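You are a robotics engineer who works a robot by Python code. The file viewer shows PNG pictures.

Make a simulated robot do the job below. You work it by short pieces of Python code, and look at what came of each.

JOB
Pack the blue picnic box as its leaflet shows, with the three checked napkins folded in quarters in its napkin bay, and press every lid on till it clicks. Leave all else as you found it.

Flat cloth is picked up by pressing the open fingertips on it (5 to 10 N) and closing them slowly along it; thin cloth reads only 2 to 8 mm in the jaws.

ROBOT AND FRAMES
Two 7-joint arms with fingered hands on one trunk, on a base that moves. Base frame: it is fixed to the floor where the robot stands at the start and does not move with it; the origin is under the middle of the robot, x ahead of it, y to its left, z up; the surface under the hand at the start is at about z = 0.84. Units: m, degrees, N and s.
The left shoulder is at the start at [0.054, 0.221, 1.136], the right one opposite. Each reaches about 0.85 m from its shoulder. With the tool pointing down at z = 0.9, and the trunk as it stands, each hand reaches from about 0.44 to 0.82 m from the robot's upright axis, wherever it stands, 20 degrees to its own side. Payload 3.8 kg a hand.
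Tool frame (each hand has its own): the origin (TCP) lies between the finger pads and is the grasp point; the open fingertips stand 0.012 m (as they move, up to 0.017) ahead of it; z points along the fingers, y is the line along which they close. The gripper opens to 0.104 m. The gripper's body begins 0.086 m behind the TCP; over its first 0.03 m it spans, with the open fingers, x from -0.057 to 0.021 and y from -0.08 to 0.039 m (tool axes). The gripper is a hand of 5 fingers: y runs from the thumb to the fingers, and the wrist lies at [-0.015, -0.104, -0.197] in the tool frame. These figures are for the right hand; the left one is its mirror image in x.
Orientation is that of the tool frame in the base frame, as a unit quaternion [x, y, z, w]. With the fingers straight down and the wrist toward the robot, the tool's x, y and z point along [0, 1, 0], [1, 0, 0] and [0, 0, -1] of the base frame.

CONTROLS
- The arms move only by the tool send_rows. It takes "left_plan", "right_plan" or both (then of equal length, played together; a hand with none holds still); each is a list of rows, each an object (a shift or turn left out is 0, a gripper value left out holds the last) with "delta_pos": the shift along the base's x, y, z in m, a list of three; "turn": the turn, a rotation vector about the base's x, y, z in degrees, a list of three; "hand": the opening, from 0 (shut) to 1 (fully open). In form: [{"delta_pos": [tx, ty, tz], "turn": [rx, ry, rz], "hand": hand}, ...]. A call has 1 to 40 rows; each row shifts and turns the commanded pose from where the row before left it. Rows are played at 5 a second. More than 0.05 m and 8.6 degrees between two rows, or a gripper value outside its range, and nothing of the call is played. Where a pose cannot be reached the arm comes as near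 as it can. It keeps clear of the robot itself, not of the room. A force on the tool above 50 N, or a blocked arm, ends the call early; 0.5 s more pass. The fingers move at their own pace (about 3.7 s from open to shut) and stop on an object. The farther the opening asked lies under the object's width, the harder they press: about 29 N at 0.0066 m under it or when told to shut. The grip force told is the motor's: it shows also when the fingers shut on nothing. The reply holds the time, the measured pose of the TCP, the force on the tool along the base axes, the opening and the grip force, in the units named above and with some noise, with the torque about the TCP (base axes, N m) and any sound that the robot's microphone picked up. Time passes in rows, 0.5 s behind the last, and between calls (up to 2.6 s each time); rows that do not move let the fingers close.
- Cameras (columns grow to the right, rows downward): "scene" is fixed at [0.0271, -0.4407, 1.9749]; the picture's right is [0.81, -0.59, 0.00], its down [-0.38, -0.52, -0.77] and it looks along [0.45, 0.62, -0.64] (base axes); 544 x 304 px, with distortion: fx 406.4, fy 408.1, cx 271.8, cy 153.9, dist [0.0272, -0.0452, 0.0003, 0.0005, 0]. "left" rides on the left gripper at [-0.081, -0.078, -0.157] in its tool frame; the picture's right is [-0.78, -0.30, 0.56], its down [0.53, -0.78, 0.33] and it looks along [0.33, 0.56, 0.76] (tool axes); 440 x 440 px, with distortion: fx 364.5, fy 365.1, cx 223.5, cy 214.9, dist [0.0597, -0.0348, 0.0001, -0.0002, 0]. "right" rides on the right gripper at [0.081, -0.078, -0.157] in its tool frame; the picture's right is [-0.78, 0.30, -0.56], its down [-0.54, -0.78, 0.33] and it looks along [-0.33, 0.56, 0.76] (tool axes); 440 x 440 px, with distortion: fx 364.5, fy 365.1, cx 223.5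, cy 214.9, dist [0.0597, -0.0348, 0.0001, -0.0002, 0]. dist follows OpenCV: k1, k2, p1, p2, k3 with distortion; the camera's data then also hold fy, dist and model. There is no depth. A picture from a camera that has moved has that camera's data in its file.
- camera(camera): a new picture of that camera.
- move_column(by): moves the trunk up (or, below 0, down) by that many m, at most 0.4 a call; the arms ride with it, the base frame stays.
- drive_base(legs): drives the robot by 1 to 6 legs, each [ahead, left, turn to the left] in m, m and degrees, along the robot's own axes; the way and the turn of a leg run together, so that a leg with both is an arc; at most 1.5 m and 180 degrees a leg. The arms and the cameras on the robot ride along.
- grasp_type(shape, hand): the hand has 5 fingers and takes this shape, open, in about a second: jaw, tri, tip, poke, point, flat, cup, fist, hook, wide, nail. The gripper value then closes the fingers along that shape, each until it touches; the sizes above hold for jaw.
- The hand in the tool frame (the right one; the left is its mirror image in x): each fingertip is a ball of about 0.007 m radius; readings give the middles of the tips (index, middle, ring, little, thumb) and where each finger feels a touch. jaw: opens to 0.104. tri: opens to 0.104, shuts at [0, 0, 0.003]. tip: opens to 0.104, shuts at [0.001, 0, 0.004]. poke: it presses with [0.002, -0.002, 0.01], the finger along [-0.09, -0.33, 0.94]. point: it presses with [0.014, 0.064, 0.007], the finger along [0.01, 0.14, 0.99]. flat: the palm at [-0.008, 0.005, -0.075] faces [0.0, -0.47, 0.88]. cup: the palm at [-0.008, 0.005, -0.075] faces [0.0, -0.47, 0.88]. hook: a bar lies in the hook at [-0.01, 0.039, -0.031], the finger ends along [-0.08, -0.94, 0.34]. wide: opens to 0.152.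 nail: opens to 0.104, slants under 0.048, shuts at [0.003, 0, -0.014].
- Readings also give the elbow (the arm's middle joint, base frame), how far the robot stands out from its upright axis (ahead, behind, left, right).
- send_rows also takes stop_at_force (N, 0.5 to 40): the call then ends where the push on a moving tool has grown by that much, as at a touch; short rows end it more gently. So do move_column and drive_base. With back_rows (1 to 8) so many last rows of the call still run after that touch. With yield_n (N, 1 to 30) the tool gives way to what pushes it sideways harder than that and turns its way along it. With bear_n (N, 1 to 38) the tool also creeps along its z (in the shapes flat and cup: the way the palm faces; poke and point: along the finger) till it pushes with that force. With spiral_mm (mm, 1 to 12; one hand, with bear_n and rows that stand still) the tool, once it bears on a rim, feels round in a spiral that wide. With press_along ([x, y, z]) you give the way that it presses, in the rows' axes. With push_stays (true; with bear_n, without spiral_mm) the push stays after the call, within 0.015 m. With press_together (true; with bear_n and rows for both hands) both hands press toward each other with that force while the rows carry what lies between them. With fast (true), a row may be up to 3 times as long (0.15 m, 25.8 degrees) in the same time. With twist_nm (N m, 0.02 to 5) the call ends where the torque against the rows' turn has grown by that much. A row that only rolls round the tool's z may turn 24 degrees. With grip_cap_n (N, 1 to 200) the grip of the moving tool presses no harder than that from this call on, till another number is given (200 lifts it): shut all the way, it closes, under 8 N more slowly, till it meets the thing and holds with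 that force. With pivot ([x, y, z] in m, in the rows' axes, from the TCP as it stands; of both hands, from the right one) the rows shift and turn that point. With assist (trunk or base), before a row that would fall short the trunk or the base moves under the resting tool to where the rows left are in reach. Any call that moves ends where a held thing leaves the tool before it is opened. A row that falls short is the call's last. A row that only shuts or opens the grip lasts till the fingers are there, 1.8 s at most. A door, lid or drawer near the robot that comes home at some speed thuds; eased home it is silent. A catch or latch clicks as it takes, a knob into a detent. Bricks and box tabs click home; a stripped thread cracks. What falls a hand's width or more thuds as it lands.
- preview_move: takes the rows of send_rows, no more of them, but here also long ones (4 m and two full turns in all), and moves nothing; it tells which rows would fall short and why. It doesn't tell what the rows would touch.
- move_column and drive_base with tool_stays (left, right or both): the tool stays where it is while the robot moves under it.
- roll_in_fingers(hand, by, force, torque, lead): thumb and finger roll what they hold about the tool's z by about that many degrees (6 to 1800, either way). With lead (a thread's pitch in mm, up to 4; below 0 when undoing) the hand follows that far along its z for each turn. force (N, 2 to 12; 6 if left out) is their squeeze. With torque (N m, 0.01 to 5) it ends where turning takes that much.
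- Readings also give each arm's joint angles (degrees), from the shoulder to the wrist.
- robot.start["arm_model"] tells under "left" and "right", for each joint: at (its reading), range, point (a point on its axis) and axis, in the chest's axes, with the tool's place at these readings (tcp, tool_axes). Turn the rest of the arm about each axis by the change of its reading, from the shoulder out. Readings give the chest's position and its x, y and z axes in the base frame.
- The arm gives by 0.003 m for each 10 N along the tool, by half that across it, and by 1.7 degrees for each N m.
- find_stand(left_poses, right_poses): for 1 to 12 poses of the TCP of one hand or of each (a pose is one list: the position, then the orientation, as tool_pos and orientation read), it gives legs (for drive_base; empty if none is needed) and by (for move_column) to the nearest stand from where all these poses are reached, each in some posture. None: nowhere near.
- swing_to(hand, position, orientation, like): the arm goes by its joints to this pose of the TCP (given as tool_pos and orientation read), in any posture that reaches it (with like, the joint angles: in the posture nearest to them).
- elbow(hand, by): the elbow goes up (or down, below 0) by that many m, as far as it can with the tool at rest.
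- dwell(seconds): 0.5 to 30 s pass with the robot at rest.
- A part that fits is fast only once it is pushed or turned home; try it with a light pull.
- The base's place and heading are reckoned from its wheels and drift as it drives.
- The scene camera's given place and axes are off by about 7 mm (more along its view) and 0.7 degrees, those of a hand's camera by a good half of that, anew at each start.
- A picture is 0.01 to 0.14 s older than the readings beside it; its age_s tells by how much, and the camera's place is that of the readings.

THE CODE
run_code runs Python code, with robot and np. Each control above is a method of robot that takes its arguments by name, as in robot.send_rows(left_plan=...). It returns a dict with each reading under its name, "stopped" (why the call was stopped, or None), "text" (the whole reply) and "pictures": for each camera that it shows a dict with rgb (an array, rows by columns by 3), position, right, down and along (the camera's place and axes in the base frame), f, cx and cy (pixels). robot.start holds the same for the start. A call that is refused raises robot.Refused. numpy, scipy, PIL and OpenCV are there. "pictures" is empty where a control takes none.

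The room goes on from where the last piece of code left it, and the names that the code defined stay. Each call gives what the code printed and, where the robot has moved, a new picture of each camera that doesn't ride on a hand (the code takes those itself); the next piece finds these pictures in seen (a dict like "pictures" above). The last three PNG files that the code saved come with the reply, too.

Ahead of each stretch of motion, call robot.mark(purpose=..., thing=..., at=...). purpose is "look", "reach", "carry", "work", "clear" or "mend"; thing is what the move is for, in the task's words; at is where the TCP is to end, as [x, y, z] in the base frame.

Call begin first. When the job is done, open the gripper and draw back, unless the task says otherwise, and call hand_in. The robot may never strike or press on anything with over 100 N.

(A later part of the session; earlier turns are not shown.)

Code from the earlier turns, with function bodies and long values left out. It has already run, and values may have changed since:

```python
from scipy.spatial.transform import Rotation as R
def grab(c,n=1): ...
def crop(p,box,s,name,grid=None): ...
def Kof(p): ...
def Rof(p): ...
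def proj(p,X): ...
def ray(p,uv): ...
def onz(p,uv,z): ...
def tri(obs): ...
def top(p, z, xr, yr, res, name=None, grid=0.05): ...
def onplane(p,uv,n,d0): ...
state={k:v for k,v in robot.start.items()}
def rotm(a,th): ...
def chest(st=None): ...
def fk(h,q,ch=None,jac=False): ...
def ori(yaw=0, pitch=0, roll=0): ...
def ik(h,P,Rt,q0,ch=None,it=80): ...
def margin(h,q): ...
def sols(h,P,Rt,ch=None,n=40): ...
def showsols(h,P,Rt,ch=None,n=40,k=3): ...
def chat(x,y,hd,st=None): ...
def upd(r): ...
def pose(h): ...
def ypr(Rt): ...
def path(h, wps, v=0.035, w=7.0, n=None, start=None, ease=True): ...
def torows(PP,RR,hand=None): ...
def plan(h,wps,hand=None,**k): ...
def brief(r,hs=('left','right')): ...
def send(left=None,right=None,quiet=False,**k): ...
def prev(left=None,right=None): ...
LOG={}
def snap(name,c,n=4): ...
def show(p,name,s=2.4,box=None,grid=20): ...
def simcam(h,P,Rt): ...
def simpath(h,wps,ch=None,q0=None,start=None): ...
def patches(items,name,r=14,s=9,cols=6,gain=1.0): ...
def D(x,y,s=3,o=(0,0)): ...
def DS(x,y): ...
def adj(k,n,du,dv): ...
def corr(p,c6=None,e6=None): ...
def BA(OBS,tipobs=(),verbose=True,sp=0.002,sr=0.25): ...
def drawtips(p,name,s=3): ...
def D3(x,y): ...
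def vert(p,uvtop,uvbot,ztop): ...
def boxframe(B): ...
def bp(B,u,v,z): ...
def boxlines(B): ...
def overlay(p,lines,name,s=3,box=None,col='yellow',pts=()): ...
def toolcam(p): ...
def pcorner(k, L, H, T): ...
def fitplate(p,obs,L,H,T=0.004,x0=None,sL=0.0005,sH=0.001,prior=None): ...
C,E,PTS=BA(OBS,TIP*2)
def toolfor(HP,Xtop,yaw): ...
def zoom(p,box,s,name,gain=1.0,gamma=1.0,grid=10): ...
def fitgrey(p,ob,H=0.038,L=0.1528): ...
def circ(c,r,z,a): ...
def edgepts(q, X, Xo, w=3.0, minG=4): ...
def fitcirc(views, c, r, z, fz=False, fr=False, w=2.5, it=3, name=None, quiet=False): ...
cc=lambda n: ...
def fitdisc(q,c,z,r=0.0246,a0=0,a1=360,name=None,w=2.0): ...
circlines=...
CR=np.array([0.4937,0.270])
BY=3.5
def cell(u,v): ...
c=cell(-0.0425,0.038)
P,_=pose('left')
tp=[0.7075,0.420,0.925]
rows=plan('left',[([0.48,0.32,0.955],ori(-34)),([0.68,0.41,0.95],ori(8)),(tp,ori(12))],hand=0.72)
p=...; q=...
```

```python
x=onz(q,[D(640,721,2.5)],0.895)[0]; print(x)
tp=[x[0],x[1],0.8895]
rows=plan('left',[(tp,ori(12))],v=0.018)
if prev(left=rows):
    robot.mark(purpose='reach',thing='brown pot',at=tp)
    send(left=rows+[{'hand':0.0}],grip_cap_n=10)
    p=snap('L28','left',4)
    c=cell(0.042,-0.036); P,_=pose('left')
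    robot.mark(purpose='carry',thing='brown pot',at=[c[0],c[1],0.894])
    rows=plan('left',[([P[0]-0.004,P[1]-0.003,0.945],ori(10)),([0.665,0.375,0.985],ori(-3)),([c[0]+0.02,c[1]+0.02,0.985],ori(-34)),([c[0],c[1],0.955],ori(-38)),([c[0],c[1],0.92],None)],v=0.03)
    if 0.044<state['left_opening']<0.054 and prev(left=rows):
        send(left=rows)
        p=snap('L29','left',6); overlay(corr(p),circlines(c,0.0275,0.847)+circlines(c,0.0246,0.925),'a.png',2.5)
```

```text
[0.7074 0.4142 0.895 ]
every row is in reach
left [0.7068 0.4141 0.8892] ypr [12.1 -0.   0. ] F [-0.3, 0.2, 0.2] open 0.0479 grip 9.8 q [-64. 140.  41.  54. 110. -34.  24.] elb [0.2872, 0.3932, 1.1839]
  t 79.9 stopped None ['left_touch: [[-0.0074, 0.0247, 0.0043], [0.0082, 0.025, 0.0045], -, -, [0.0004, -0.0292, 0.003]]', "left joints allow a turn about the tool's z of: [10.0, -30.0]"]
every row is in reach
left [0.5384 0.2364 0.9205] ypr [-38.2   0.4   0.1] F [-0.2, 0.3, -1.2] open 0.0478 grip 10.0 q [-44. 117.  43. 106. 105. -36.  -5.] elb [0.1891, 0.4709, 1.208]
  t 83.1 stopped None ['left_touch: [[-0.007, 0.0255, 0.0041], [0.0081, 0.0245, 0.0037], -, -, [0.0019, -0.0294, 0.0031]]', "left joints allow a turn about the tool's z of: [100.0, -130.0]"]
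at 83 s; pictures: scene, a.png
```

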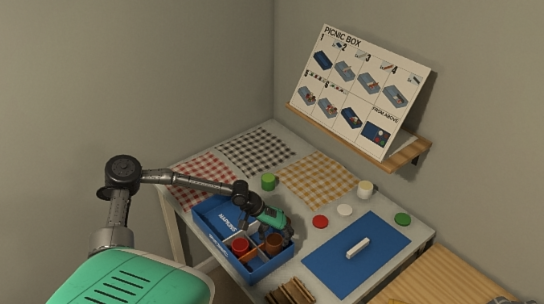

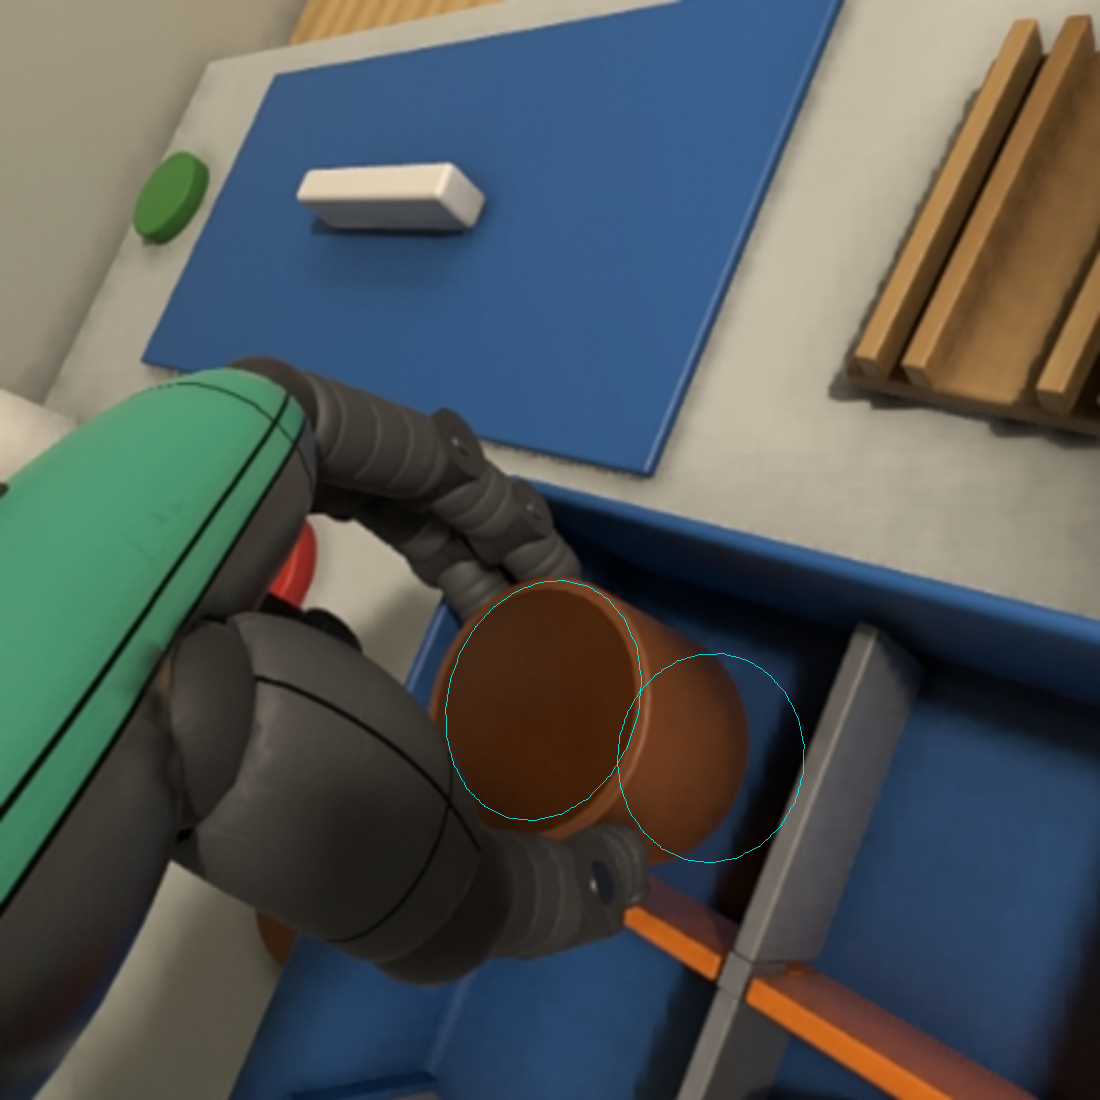

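```python
print(onz(corr(p),[D(737,972,2.5)],0.8857))
send(left=[{'delta_pos':[0,0,-0.005]}]*6,stop_at_force=3)
p=snap('L30','left',6); overlay(corr(p),circlines(c,0.0246,0.899),'a.png',2.5)
# shelf geometry from the leaflet picture
cl=cc('Lleaf'); zoom(LOG['Lleaf'],(340,80,440,200),8,'b.png',1.0,0.8)
zoom(LOG['S2'],(370,125,440,185),12,'c.png',1.0,0.8)
```

```text
[[0.4925 0.2691 0.8857]]
left [0.5378 0.2366 0.8943] ypr [-38.    0.4   0.1] F [-0.3, 0.1, -0.5] open 0.0471 grip 10.0 q [-47. 118.  41. 106. 103. -32.  -4.] elb [0.1959, 0.469, 1.203]
  t 85.1 stopped stopped in row 6 (left hand): the force on the tool changed by as much as was asked; the commanded pose now lies on the row's line, as far along as the tool got ['left_touch: [[-0.0069, 0.0252, 0.0041], [0.0079, 0.0246, 0.0041], -, -, [-0.0002, -0.0286, 0.0029]]', "left joints allow a turn about the tool's z of: [90.0, 0.0]", "stopped in row 6 (left hand): the force on the tool changed by as much as was asked; the commanded pose now lies on the row's line, as far along as the tool got"]
at 85 s; pictures: scene, a.png, b.png, c.png
```

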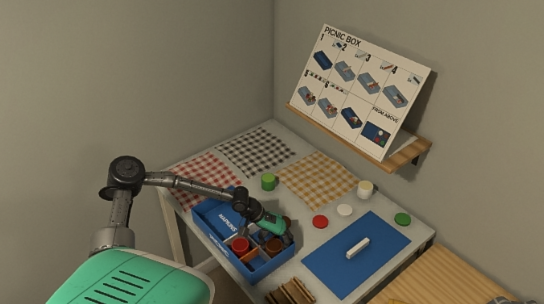

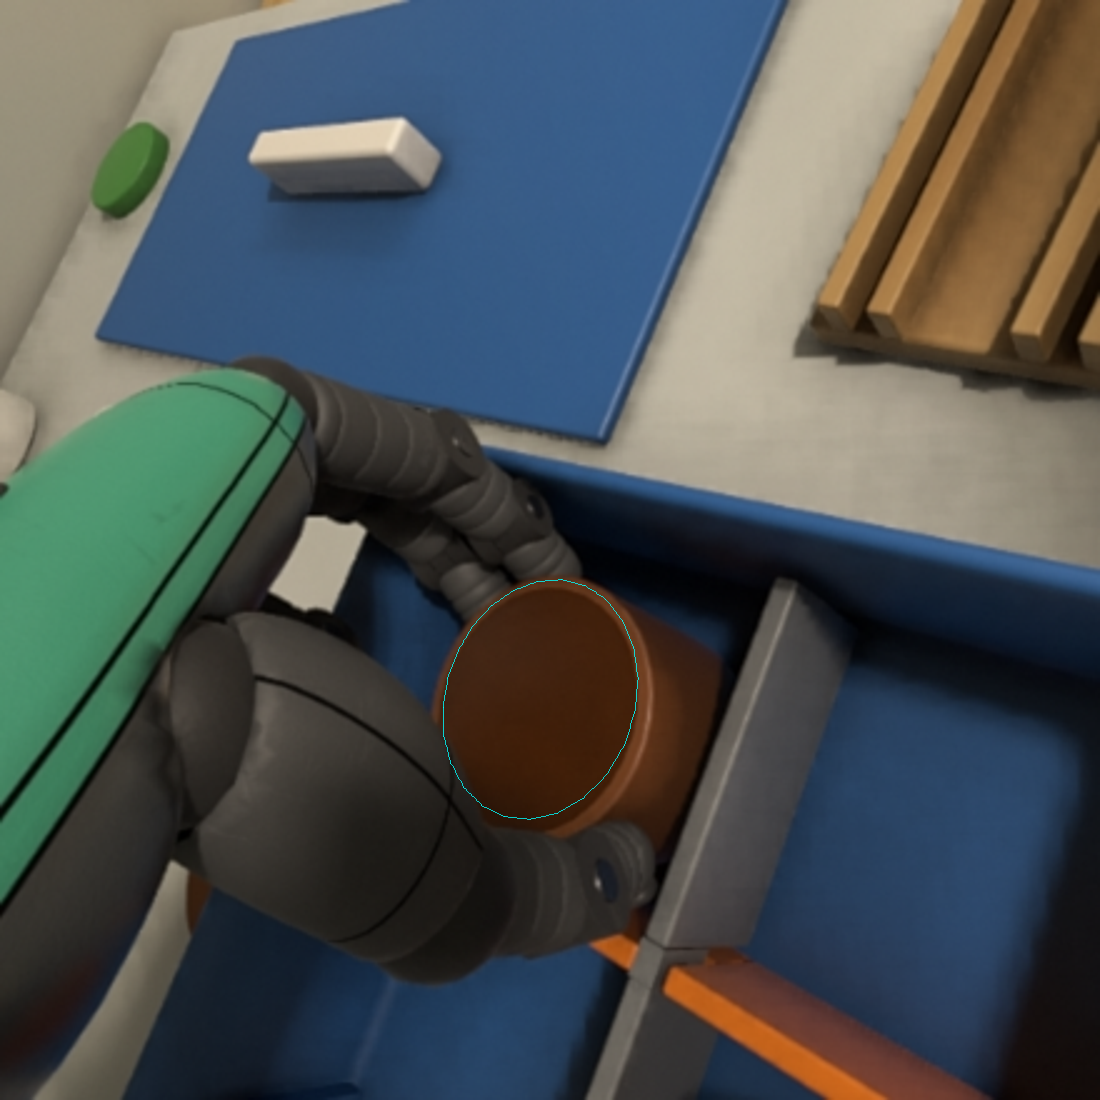

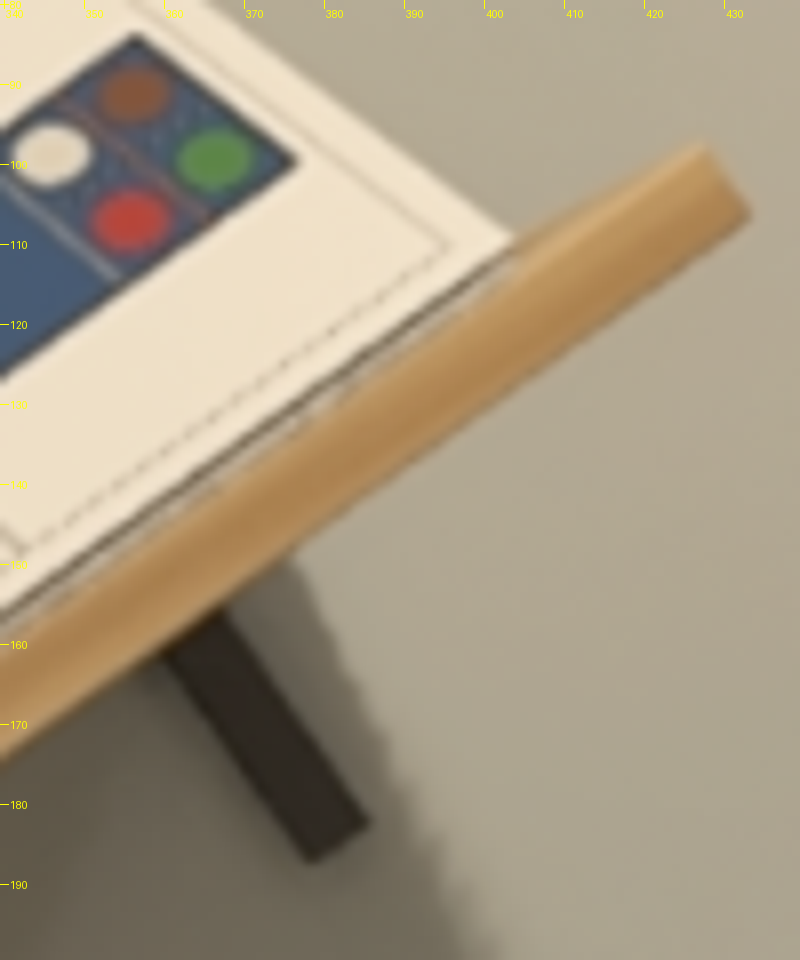

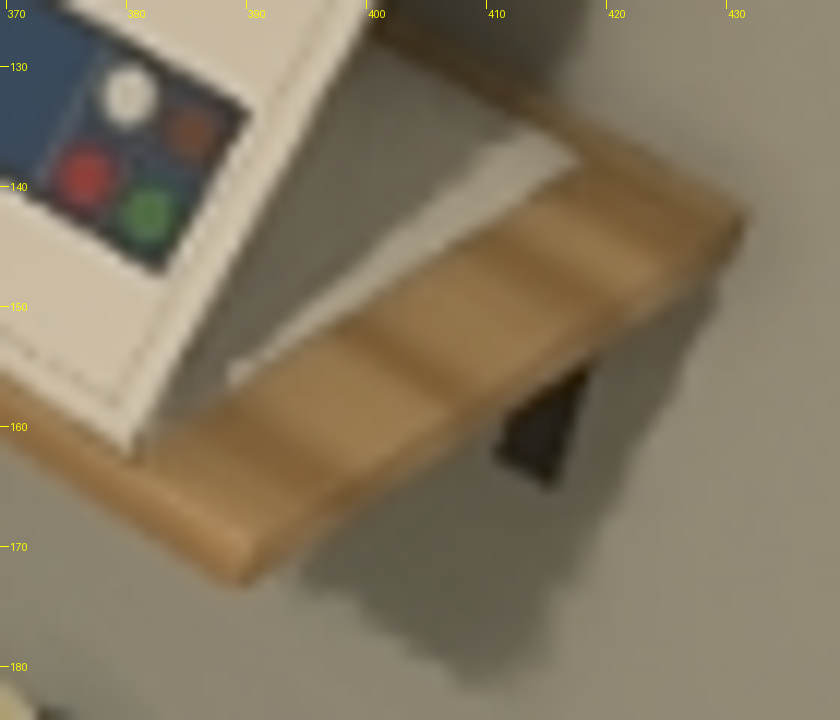

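```python
cl=corr(LOG['Lleaf'],None,E['Lleaf']); cs=cc('S2')
print('shelf top fr',tri([(cl,(427.7,97)),(cs,(390,170))]),'bottom',tri([(cl,(433.7,106.3)),(cs,(389,173.7))]))
print('bracket',tri([(cl,(386,182.5)),(cs,(415.5,165.3))]),tri([(cl,(378.5,187.7)),(cs,(410.5,162.3))]))
print('shelf back right',onz(cs,[(431.7,142)],1.165),'left front',onz(cs,[(285,103.5)],1.165))
print('table corners',onz(cs,[(271.5,118),(434.5,230)],0.842),onz(cc('L23'),[D(335,98)],0.842),onz(cc('L29'),[D(208,62,2.5)],0.842),onz(cc('L14'),[D(703,122)],0.842),onz(cc('L0'),[D(48,345),D(85,1319),D(1319,515)],0.842))
print('side table corner',tri([(cc('L7'),D(686,78)),(cc('L14'),D(806,103))]))
Sx=snap('S3','scene',10); zoom(Sx,(130,150,260,304),7,'a.png',1.2,0.7); zoom(Sx,(380,200,544,304),7,'b.png',1.2,0.7)
zoom(LOG['L0'],(0,250,440,440),3,'c.png',1.2,0.7,20)
```

```text
shelf top fr (array([0.8587, 0.0931, 1.1643]), [0.0003, 0.0003]) bottom (array([0.8594, 0.0936, 1.1478]), [0.0004, 0.0004])
bracket (array([1.0716, 0.1369, 1.0448]), [0.0002, 0.0002]) (array([1.0691, 0.1569, 1.0455]), [0.0004, 0.0004])
shelf back right [[1.0735 0.1079 1.165 ]] left front [[0.8209 0.5657 1.165 ]]
table corners [[ 1.0018  0.8997  0.842 ]
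 [ 1.0712 -0.0064  0.842 ]] [[ 1.0773 -0.0173  0.842 ]] [[ 1.0802 -0.014   0.842 ]] [[ 0.4086 -0.0548  0.842 ]] [[1.0164 0.9044 0.842 ]
 [0.3562 0.8554 0.842 ]
 [0.3843 0.3351 0.842 ]]
side table corner (array([ 0.3691, -0.07  ,  0.803 ]), [0.0002, 0.0002])
at 85 s; pictures: a.png, b.png, c.png
```

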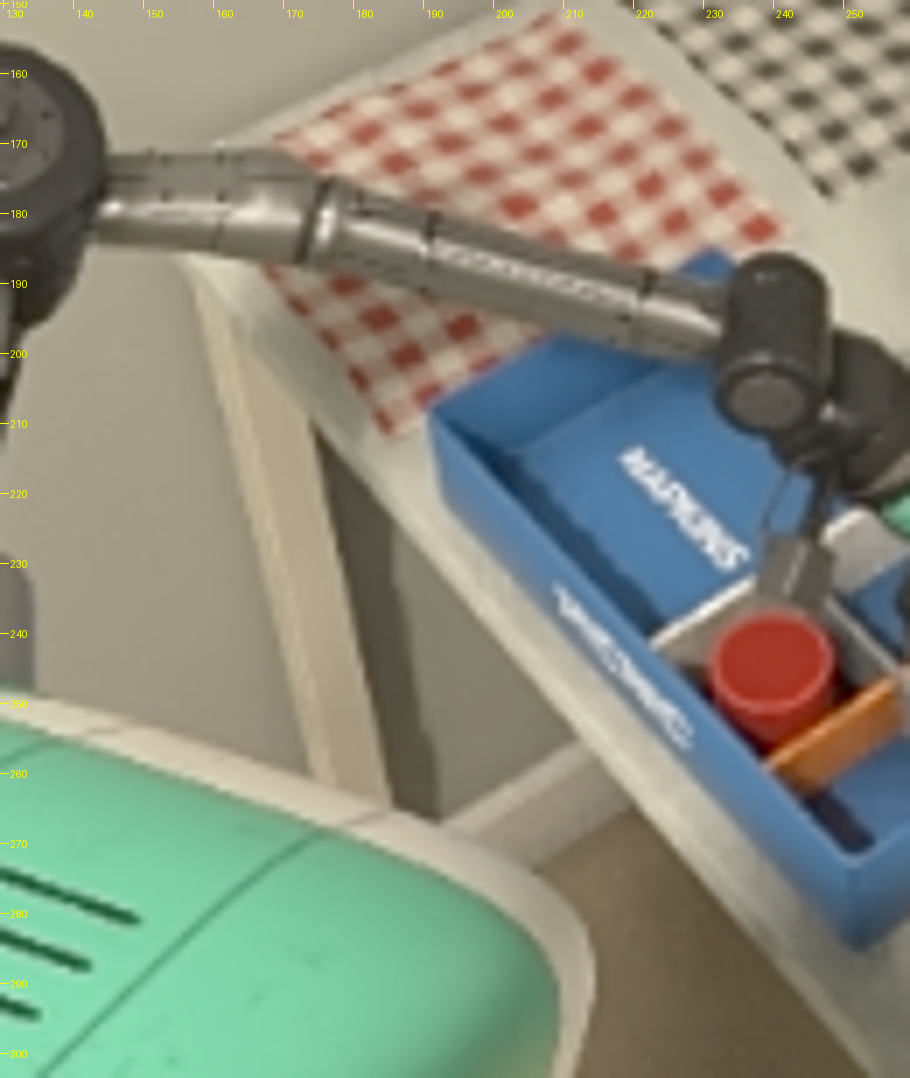

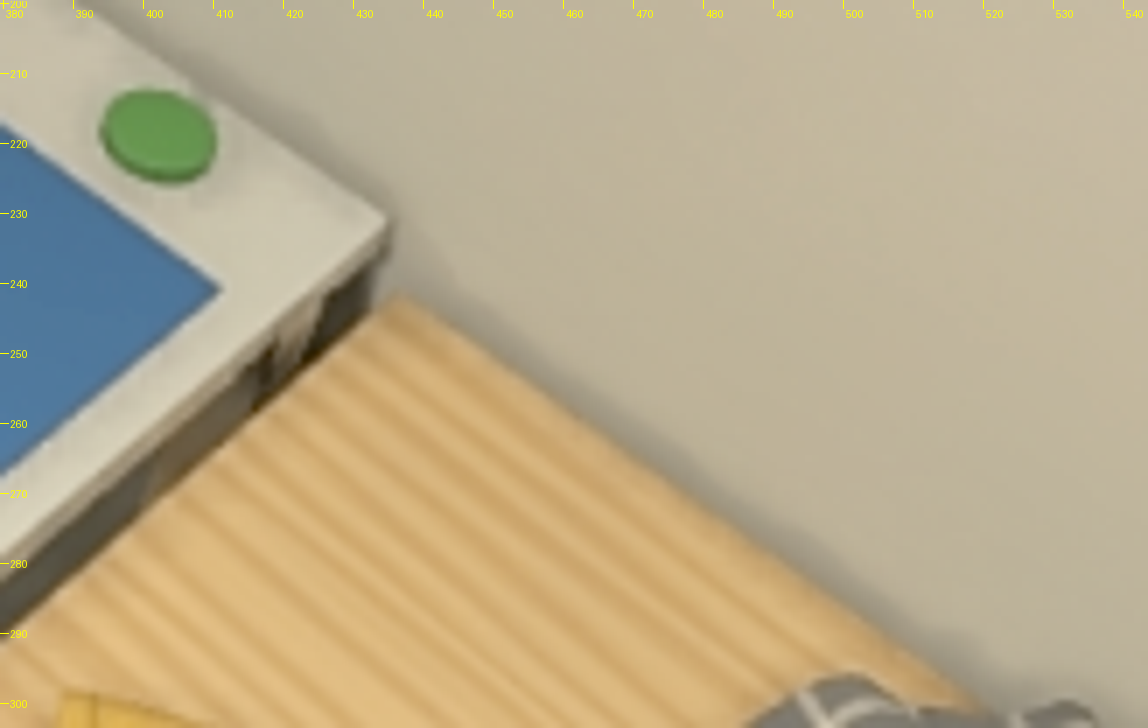

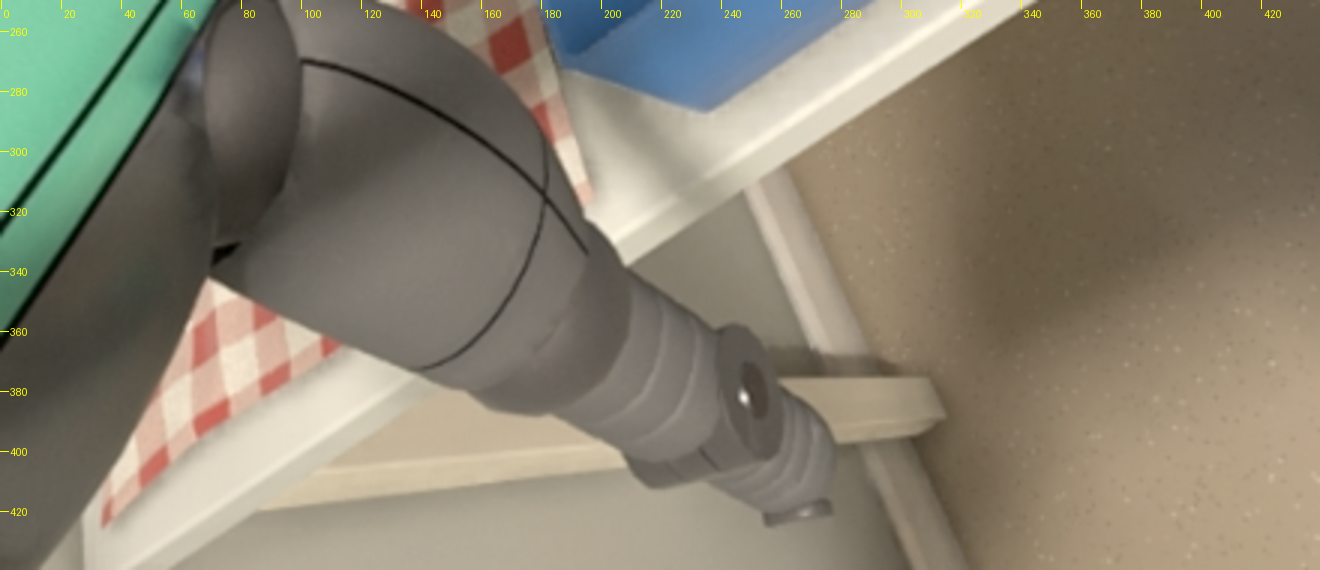

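```python
print('left leg foot',onz(cc('L0'),[(315,387),(309,376)],0.0))
def chnow(x,y,hd,dz=0):
    cp=np.array([0.0147+0.0028,0.002,1.1416+dz]); cR=np.array(robot.start['chest axes']).T
    Z=R.from_euler('z',hd,degrees=True).as_matrix(); return Z@cp+[x,y,0],Z@cR
def simseq(h,steps,q0=None,start=None,base=None,show=True):
    q=np.array(q0 if q0 is not None else state[h+'_joint angles'],float); cur=start or pose(h); b=np.array(base if base is not None else state['robot x, y, heading'],float)
    for s in steps:
        worst=0
        if s[0]=='go':
            PP,RR=path(h,s[1],start=cur)
            for P,r in zip(PP,RR.as_matrix()): q,e=ik(h,P,r,q,chnow(*b)); worst=max(worst,e)
            cur=(PP[-1],RR.as_matrix()[-1])
        elif s[0]=='stay':
            b1=np.array(s[1],float)
            for t in np.linspace(0,1,15): q,e=ik(h,cur[0],cur[1],q,chnow(*(b+(b1-b)*t))); worst=max(worst,e)
            b=b1
        elif s[0]=='ride':
            b=np.array(s[1],float); P,r,_=fk(h,q,chnow(*b)); cur=(P,r)
        pts=fk(h,q,chnow(*b))[2]
        if show: print(s[0],cur[0].round(3),'yaw',ypr(cur[1]).round(),'q',q.round(),'m',round(margin(h,q)),'err',round(worst,4),'elb',pts[3].round(2),'wr',pts[5].round(3))
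    return q,cur,b
simseq('left',[('go',[([0.538,0.237,0.94],ori(-38)),([0.72,0.26,0.95],ori(0,6))]),('stay',[0.12,0.15,-45]),('go',[([0.9,0.267,0.92],ori(0,8)),([0.991,0.267,0.915],ori(0,8))]),('go',[([0.991,0.267,0.889],ori(0,5))]),
 ('go',[([0.9,0.267,0.90],ori(0,5)),([0.72,0.28,0.985],ori(0,5))]),('stay',[0.04,0.06,0]),('go',[([0.533,0.31,0.985],ori(-46,5)),([0.533,0.31,0.895],None)]),('go',[([0.533,0.31,0.95],None),([0.71,0.515,0.93],ori(15)),([0.71,0.515,0.889],None)]),('go',[([0.7,0.5,0.98],None),([0.455,0.233,0.98],ori(-34)),([0.455,0.233,0.894],None)])]);
```

```text
left leg foot [[0.3801 0.8085 0.    ]
 [0.4125 0.8127 0.    ]]
go [0.72 0.26 0.95] yaw [ 0.  6. -0.] q [-55. 146.  43.  69.  96. -33.  39.] m 1 err 0.0001 elb [0.29 0.37 1.23] wr [0.595 0.275 1.135]
stay [0.72 0.26 0.95] yaw [ 0.  6. -0.] q [ 41. 136. -53. 138.  55. -43.  92.] m 6 err 0.0002 elb [0.41 0.49 1.31] wr [0.595 0.275 1.135]
go [0.991 0.267 0.915] yaw [ 0.  8. -0.] q [ 36.  74. -16.  69.  48. -58.  35.] m 57 err 0.0001 elb [0.56 0.42 1.07] wr [0.86  0.282 1.096]
go [0.991 0.267 0.889] yaw [-0.  5.  0.] q [ 39.  70. -17.  65.  48. -58.  32.] m 57 err 0.0 elb [0.56 0.41 1.06] wr [0.87  0.282 1.076]
go [0.72  0.28  0.985] yaw [ 0.  5. -0.] q [ 38. 147. -51. 137.  70. -33.  83.] m 0 err 0.0002 elb [0.38 0.46 1.35] wr [0.599 0.295 1.172]
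stay [0.72  0.28  0.985] yaw [ 0.  5. -0.] q [-44. 147.  39.  83.  93. -36.  51.] m 0 err 0.0001 elb [0.31 0.43 1.27] wr [0.599 0.295 1.172]
go [0.533 0.31  0.895] yaw [-46.   5.   0.] q [-37. 107.  31. 114. 110. -30. -22.] m 29 err 0.0001 elb [0.19 0.56 1.19] wr [0.46  0.408 1.082]
go [0.71  0.515 0.889] yaw [15. -0.  0.] q [-54. 135.  28.  65. 110. -30.  28.] m 12 err 0.0001 elb [0.3  0.48 1.21] wr [0.605 0.502 1.086]
go [0.455 0.233 0.894] yaw [-34.  -0.   0.] q [-22. 121.  17. 137.  65. -28.  48.] m 7 err 0.0002 elb [0.2  0.53 1.26] wr [0.377 0.304 1.091]
at 85 s; pictures: none, as the robot has not moved
```

```python
robot.mark(purpose='clear',thing='brown pot',at=[0.538,0.237,0.935])
send(left=[{'hand':0.56},{'delta_pos':[0,0,0.01]},{'delta_pos':[0,0,0.03]}],quiet=True); print(pose('left')[0],state['left_opening'])
tp=[0.78,0.265,0.935]
robot.mark(purpose='reach',thing='white pot',at=tp)
rows=plan('left',[([0.58,0.242,0.955],ori(-30,2)),(tp,ori(0,13))],hand=0.74)
if prev(left=rows):
    send(left=rows)
    p=snap('L31','left',6); zoom(p,(0,0,440,440),2.5,'a.png',1.0,0.9,20)
    print(state['stands out'])
```

```text
[0.5379 0.2371 0.9346] 0.0604
left hand would fall short: row 9, 10 (row 9: joint 1, 2 at its end (1 is at the shoulder); short by 0.007 m and 1.0 degrees; another posture of the arm reaches the last pose; with assist the robot looks for a place from which the rows are in reach)
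at 87 s; pictures: scene
```

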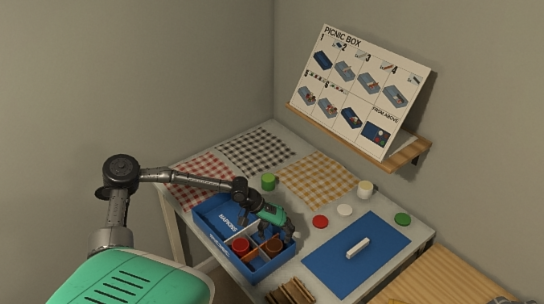

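```python
tp=[0.755,0.268,0.94]
robot.mark(purpose='reach',thing='white pot',at=tp)
rows=plan('left',[([0.58,0.242,0.955],ori(-30,2)),(tp,ori(0,13))],hand=0.74)
if prev(left=rows):
    send(left=rows)
    p=snap('L31','left',6); zoom(p,(0,0,440,440),2.5,'a.png',1.0,0.9,20)
    print(state['stands out'])
    simseq('left',[('stay',[0.12,0.15,-45]),('go',[([0.9,0.267,0.91],ori(0,15)),([0.991,0.267,0.905],ori(0,15))]),('go',[([0.991,0.267,0.889],ori(0,3))])])
    simseq('left',[('stay',[0.11,0.14,-42]),('go',[([0.9,0.267,0.91],ori(0,15)),([0.991,0.267,0.905],ori(0,15))]),('go',[([0.991,0.267,0.889],ori(0,3))])])
```

```text
every row is in reach
left [0.7546 0.2679 0.9397] ypr [ 0.1 12.6 -0.3] F [-0.3, 0.2, 0.1] open 0.0782 grip 0.0 q [-62. 147.  49.  63.  86. -27.  43.] elb [0.3029, 0.3631, 1.2]
  t 89.5 stopped None ["left joints allow a turn about the tool's z of: [0.0, -10.0]"]
[0.82, 0.32, 0.44, 0.57]
stay [0.755 0.268 0.94 ] yaw [ 0. 13. -0.] q [-33.  46.  55. 135.  32. -80.  47.] m 9 err 0.0001 elb [0.4  0.51 0.99] wr [0.61  0.284 1.109]
go [0.991 0.267 0.905] yaw [ 0. 15.  0.] q [-24. 103.   8.  76.  56. -32.  68.] m 42 err 0.0002 elb [0.56 0.42 1.18] wr [0.839 0.282 1.068]
go [0.991 0.267 0.889] yaw [ 0.  3. -0.] q [-40. 112.  16.  62.  93. -33.  42.] m 26 err 0.0001 elb [0.58 0.38 1.19] wr [0.876 0.282 1.08 ]
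stay [0.755 0.268 0.94 ] yaw [ 0. 13. -0.] q [-31.  51.  51. 132.  33. -78.  48.] m 12 err 0.0001 elb [0.4  0.51 1.  ] wr [0.61  0.284 1.109]
go [0.991 0.267 0.905] yaw [ 0. 15.  0.] q [-37. 112.  13.  70.  64. -26.  69.] m 29 err 0.0001 elb [0.56 0.4  1.2 ] wr [0.839 0.282 1.068]
go [0.991 0.267 0.889] yaw [ 0.  3. -0.] q [-51. 118.  24.  55. 102. -32.  35.] m 15 err 0.0001 elb [0.57 0.36 1.19] wr [0.876 0.282 1.08 ]
at 90 s; pictures: scene, a.png
```

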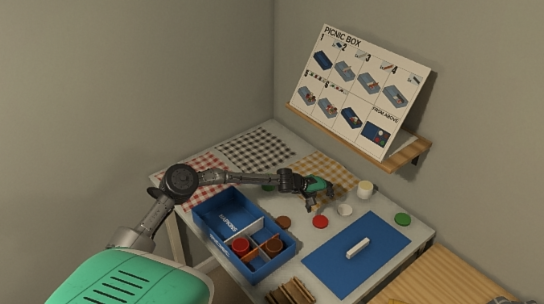

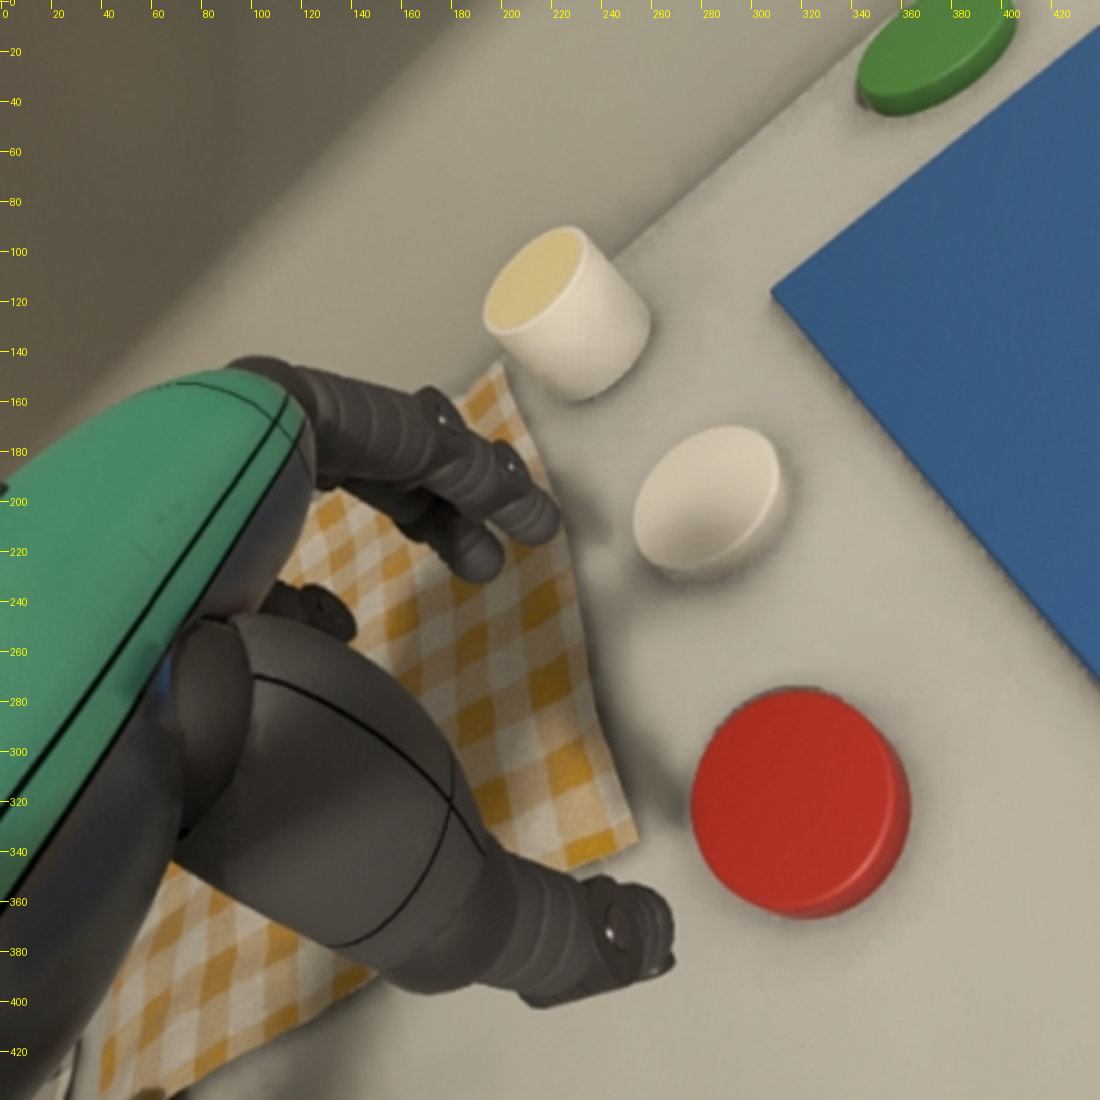

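```python
def leg_to(x,y,hd):
    b=state['robot x, y, heading']; th=np.radians(hd-b[2]); a=np.radians(b[2])
    d=np.array([[np.cos(a),np.sin(a)],[-np.sin(a),np.cos(a)]])@(np.array([x,y])-b[:2])
    Vm=np.eye(2) if abs(th)<1e-4 else np.array([[np.sin(th)/th,-(1-np.cos(th))/th],[(1-np.cos(th))/th,np.sin(th)/th]])
    v=np.linalg.solve(Vm,d); return [float(v[0]),float(v[1]),float(hd-b[2])]
def drive(x,y,hd,**k):
    lg=leg_to(x,y,hd); r=upd(robot.drive_base(legs=[lg],**k)); print(np.round(lg,3),'->',state['robot x, y, heading'],state['chest position'],state['stands out']); brief(r); return r
robot.mark(purpose='reach',thing='white pot',at=[0.755,0.268,0.94])
drive(0.12,0.15,-45,tool_stays='left')
p=snap('L32','left',6); zoom(p,(0,0,440,440),2.5,'a.png',1.0,0.9,20)
```

```text
[  0.057   0.192 -44.9  ] -> [0.1225, 0.1557, -45.9] [0.1338, 0.1421, 1.1419] [0.57, 0.37, 0.58, 0.57]
left [0.7572 0.2598 0.939 ] ypr [-0.8 12.8 -0.5] F [0.1, 0.1, 0.2] open 0.0782 grip 0.0 q [-34.  47.  54. 135.  32. -80.  48.] elb [0.407, 0.5069, 0.99]
right [ 0.2786 -0.3934  1.0611] ypr [-45.5   9.8  -0. ] F [0.1, 0.1, 0.1] open 0.1037 grip 0.0 q [  83.   78.  -54.  127. -115.   76. -132.] elb [-0.1392, -0.298, 1.1302]
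  t 96.4 stopped None []
at 96 s; pictures: scene, a.png
```

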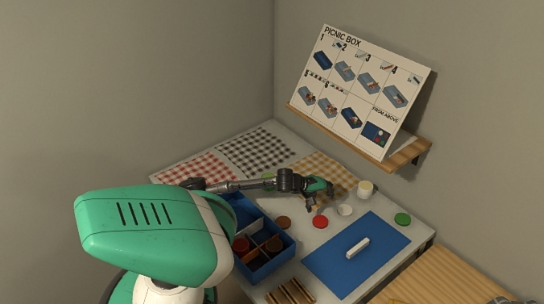

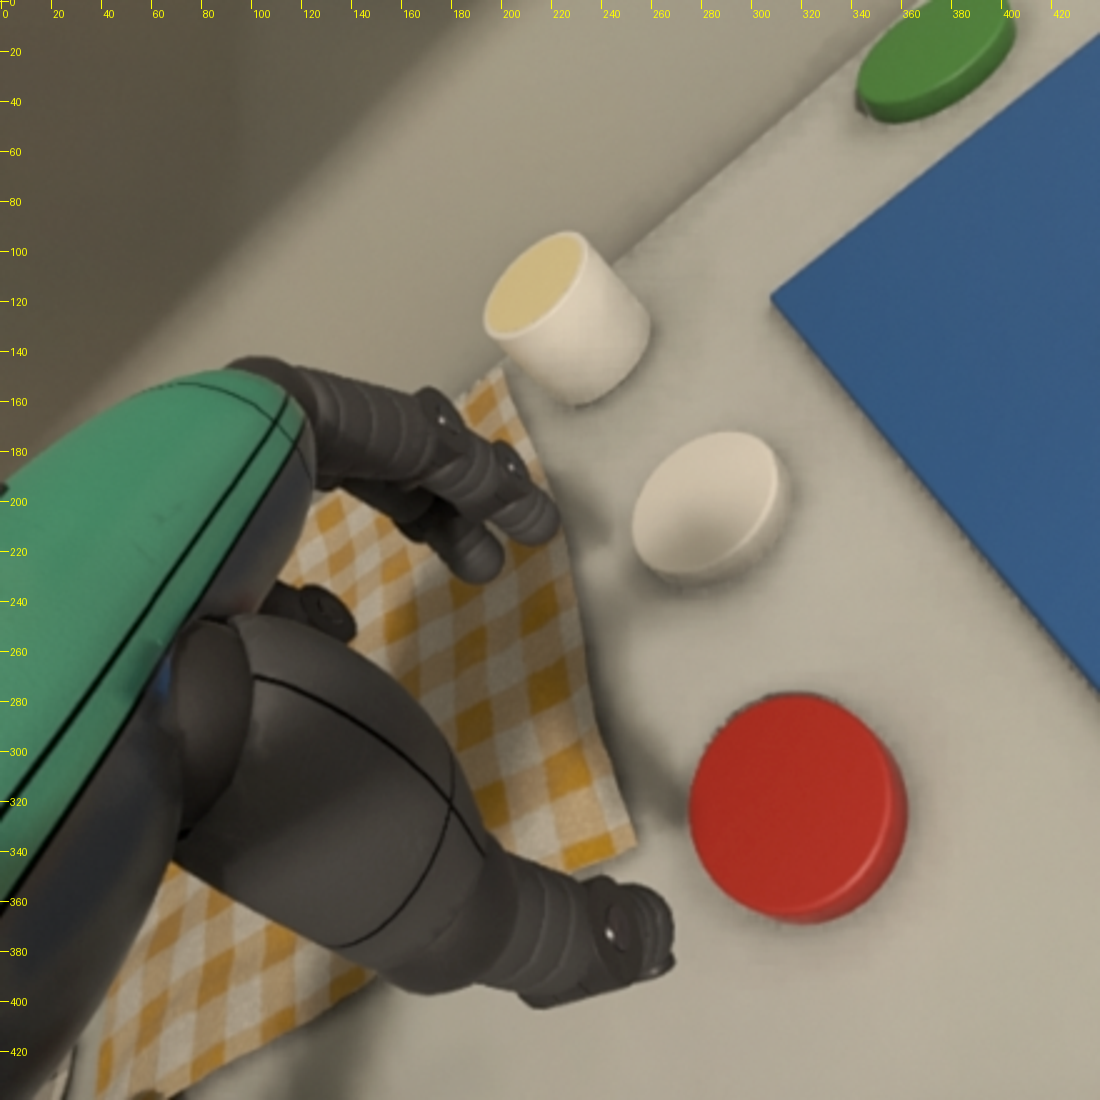

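```python
q=corr(p)
x31=fitdisc(cc('L31'),[0.989,0.266],0.895,w=2); x=fitdisc(q,[0.991,0.255],0.895,name='b.png',w=2)
def wristtop(h,qj,ch):
    P,Rt,pts,J=fk(h,qj,ch,True); az=abs(J[5,5]); return pts[5],pts[5][2]+0.03*np.sqrt(1-az*az)+0.036*az
tp=[x[0]-0.006,x[1],0.908]
wps=[([0.86,x[1]+0.002,0.915],ori(-1,17)),(tp,ori(-1,16))]
wp2=[([x[0],x[1],0.8885],ori(-1,3))]
for qq,e in simpath('left',wps+wp2)[::1]: 
    w,t=wristtop('left',qq,None); print(qq.round(),round(e,4),w,round(t,3),fk('left',qq)[2][3])
rows=plan('left',wps)
prev(left=rows)
```

```text
circle [0.9883 0.2665 0.0246 0.895 ] med 2.47 39
circle [0.9903 0.252  0.0246 0.895 ] med 1.54 42
[-34.  47.  54. 135.  32. -80.  48.] 0.0 [0.612  0.2786 1.1081] 1.153 [0.4069 0.5076 0.9902]
[-33.  48.  53. 133.  31. -78.  49.] 0.0 [0.6215 0.2777 1.1035] 1.149 [0.4127 0.5066 0.9921]
[-32.  51.  50. 128.  30. -75.  49.] 0.0 [0.6419 0.2758 1.0942] 1.14 [0.4254 0.5039 0.9966]
[-30.  54.  47. 122.  28. -70.  50.] 0.0 [0.6694 0.2736 1.083 ] 1.129 [0.4432 0.4994 1.0039]
[-27.  58.  43. 115.  28. -66.  52.] 0.0 [0.6972 0.272  1.0743] 1.12 [0.4617 0.4939 1.0133]
[-23.  64.  38. 107.  30. -62.  52.] 0.0001 [0.7324 0.2712 1.0717] 1.118 [0.486  0.4857 1.0306]
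[-19.  73.  30.  96.  34. -56.  54.] 0.0 [0.7737 0.2704 1.0711] 1.117 [0.5149 0.4738 1.0605]
[-14.  85.  16.  86.  42. -47.  60.] 0.0001 [0.8096 0.27   1.0705] 1.117 [0.5421 0.4578 1.1104]
[-20. 100.   8.  80.  51. -36.  70.] 0.0 [0.8292 0.2697 1.0689] 1.116 [0.5609 0.4315 1.1701]
[-29. 108.  10.  73.  70. -32.  60.] 0.0 [0.8511 0.2694 1.0773] 1.123 [0.5734 0.4045 1.1914]
[-37. 111.  14.  66.  85. -32.  49.] 0.0 [0.8682 0.2691 1.0796] 1.124 [0.5821 0.3858 1.1934]
[-40. 112.  17.  63.  92. -34.  44.] 0.0 [0.8758 0.269  1.0799] 1.123 [0.5858 0.3783 1.1912]
every row is in reach
at 96 s; pictures: scene, b.png
```

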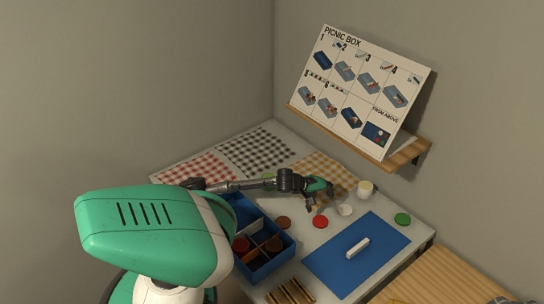

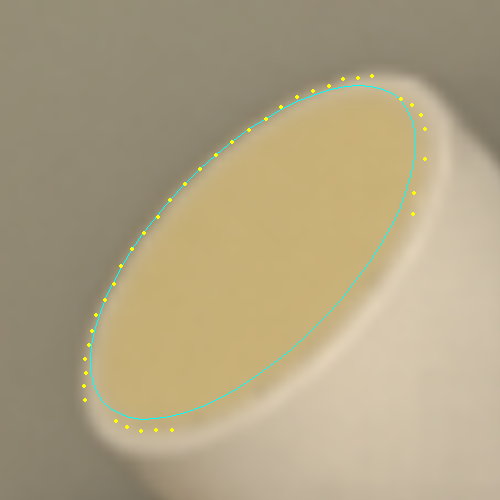

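```python
tp=[0.981,0.251,0.909]
robot.mark(purpose='reach',thing='white pot',at=tp)
rows=plan('left',[([0.86,0.254,0.917],ori(-1,17)),(tp,ori(-1,16))],v=0.03)
send(left=rows)
p=snap('L33','left',6); q=corr(p)
overlay(q,circlines([0.987,0.251],0.0246,0.895)+circlines([0.987,0.251],0.0275,0.842),'a.png',3)
```

```text
left [0.9807 0.2508 0.9089] ypr [-1.1 16.3  0. ] F [-0.1, 0.4, 0.0] open 0.0782 grip 0.1 q [-19.  98.   8.  81.  49. -37.  69.] elb [0.5578, 0.4361, 1.1637]
  t 99.0 stopped None ["left joints allow a turn about the tool's z of: [20.0, -90.0]"]
at 99 s; pictures: scene, a.png
```

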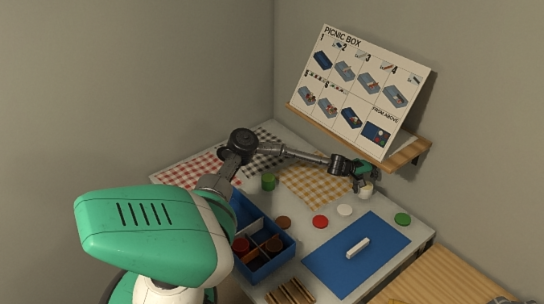

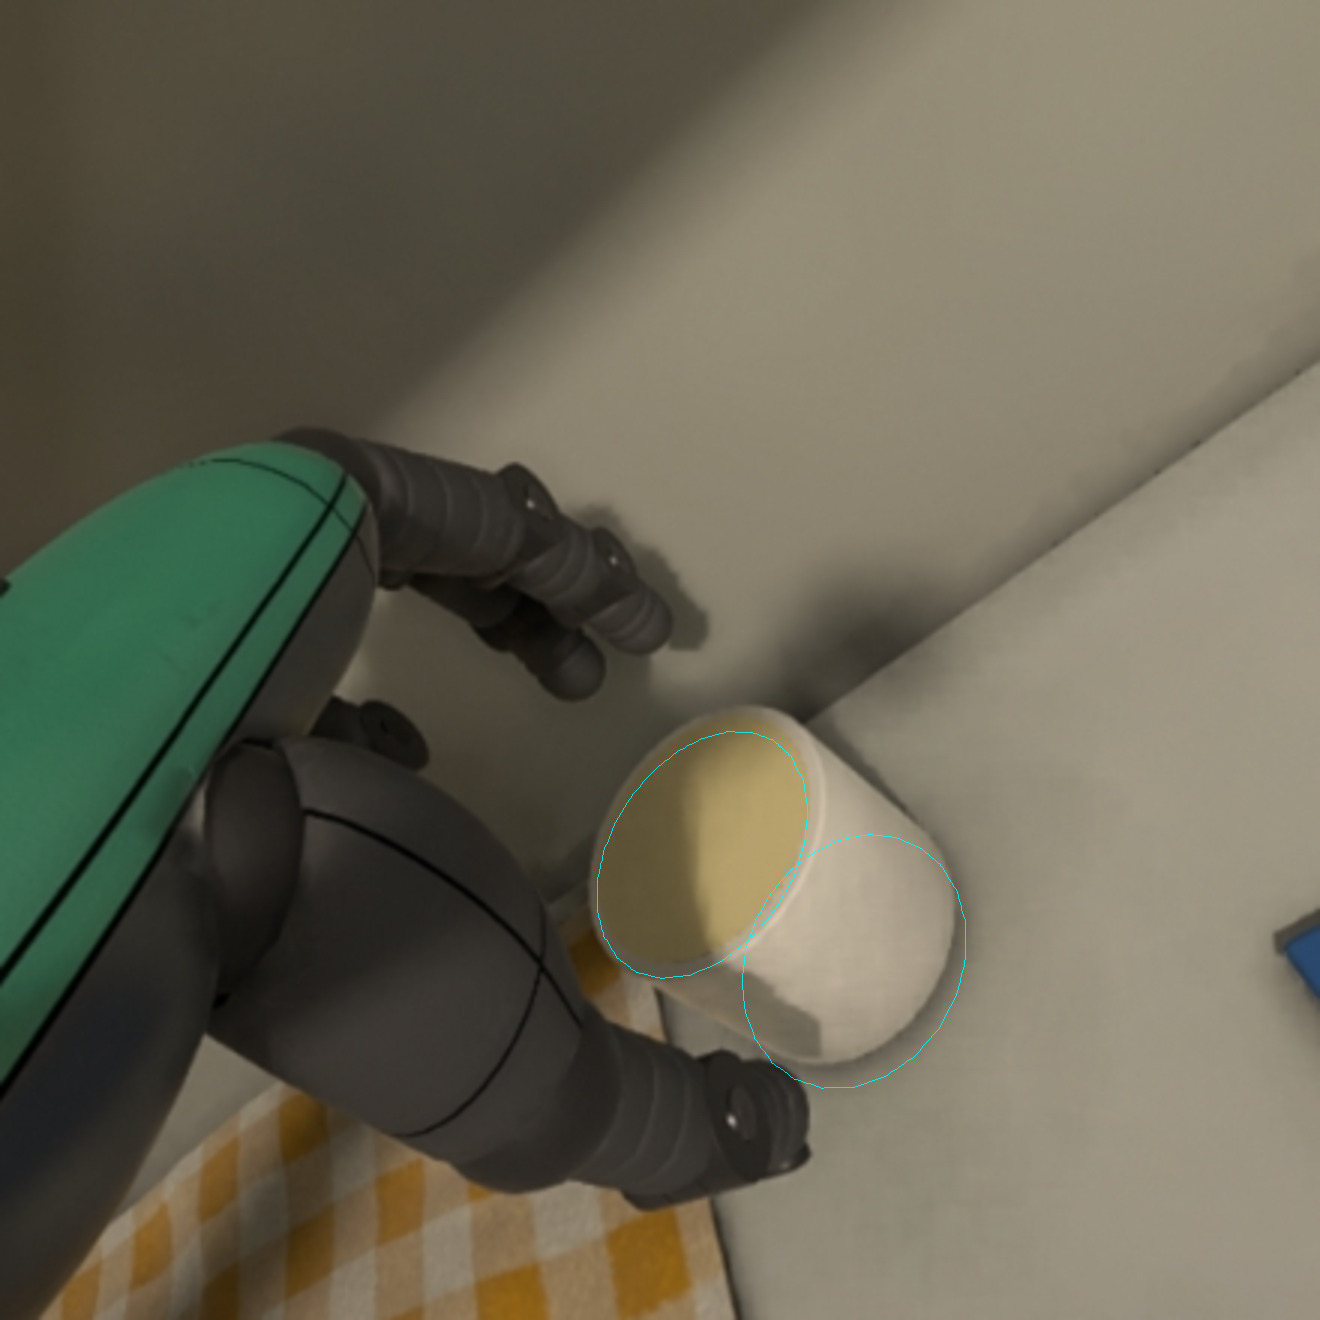

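```python
X,res=tri([(q,D(708,838)),(cc('L32'),D(536,284,2.5))]); print(X,res,onz(q,[D(708,838)],0.895),onz(q,[D(708,838)],0.897),onz(q,[D(1319,365),D(815,718)],0.842))
x=onz(q,[D(708,838)],0.8965)[0]
tp=[x[0],x[1],0.8905]
rows=plan('left',[([x[0]-0.001,x[1],0.899],ori(-1,9)),(tp,ori(-1,2.5))],v=0.012,w=4)
if prev(left=rows):
    robot.mark(purpose='reach',thing='white pot',at=tp)
    send(left=rows+[{'hand':0.0}],grip_cap_n=10)
    p=snap('L34','left',4); overlay(corr(p),circlines(x[:2],0.0246,0.8965)+circlines(x[:2],0.0275,0.8435),'a.png',2.5)
```

```text
[0.9905 0.2505 0.892 ] [0.0006, 0.0006] [[0.9874 0.2481 0.895 ]] [[0.9856 0.2469 0.897 ]] [[1.058  0.1048 0.842 ]
 [1.0508 0.2402 0.842 ]]
every row is in reach
left [0.9854 0.2468 0.8908] ypr [-1.   2.3  0.1] F [0.3, -0.2, 0.3] open 0.0469 grip 10.3 q [-40. 112.  18.  64.  90. -36.  44.] elb [0.5849, 0.379, 1.1909]
  t 102.8 stopped None ['left_touch: [[-0.0075, 0.023, 0.0037], [0.0068, 0.0248, 0.0041], -, -, [0.0, -0.0296, 0.0032]]', "left joints allow a turn about the tool's z of: [50.0, -60.0]"]
at 103 s; pictures: scene, a.png
```

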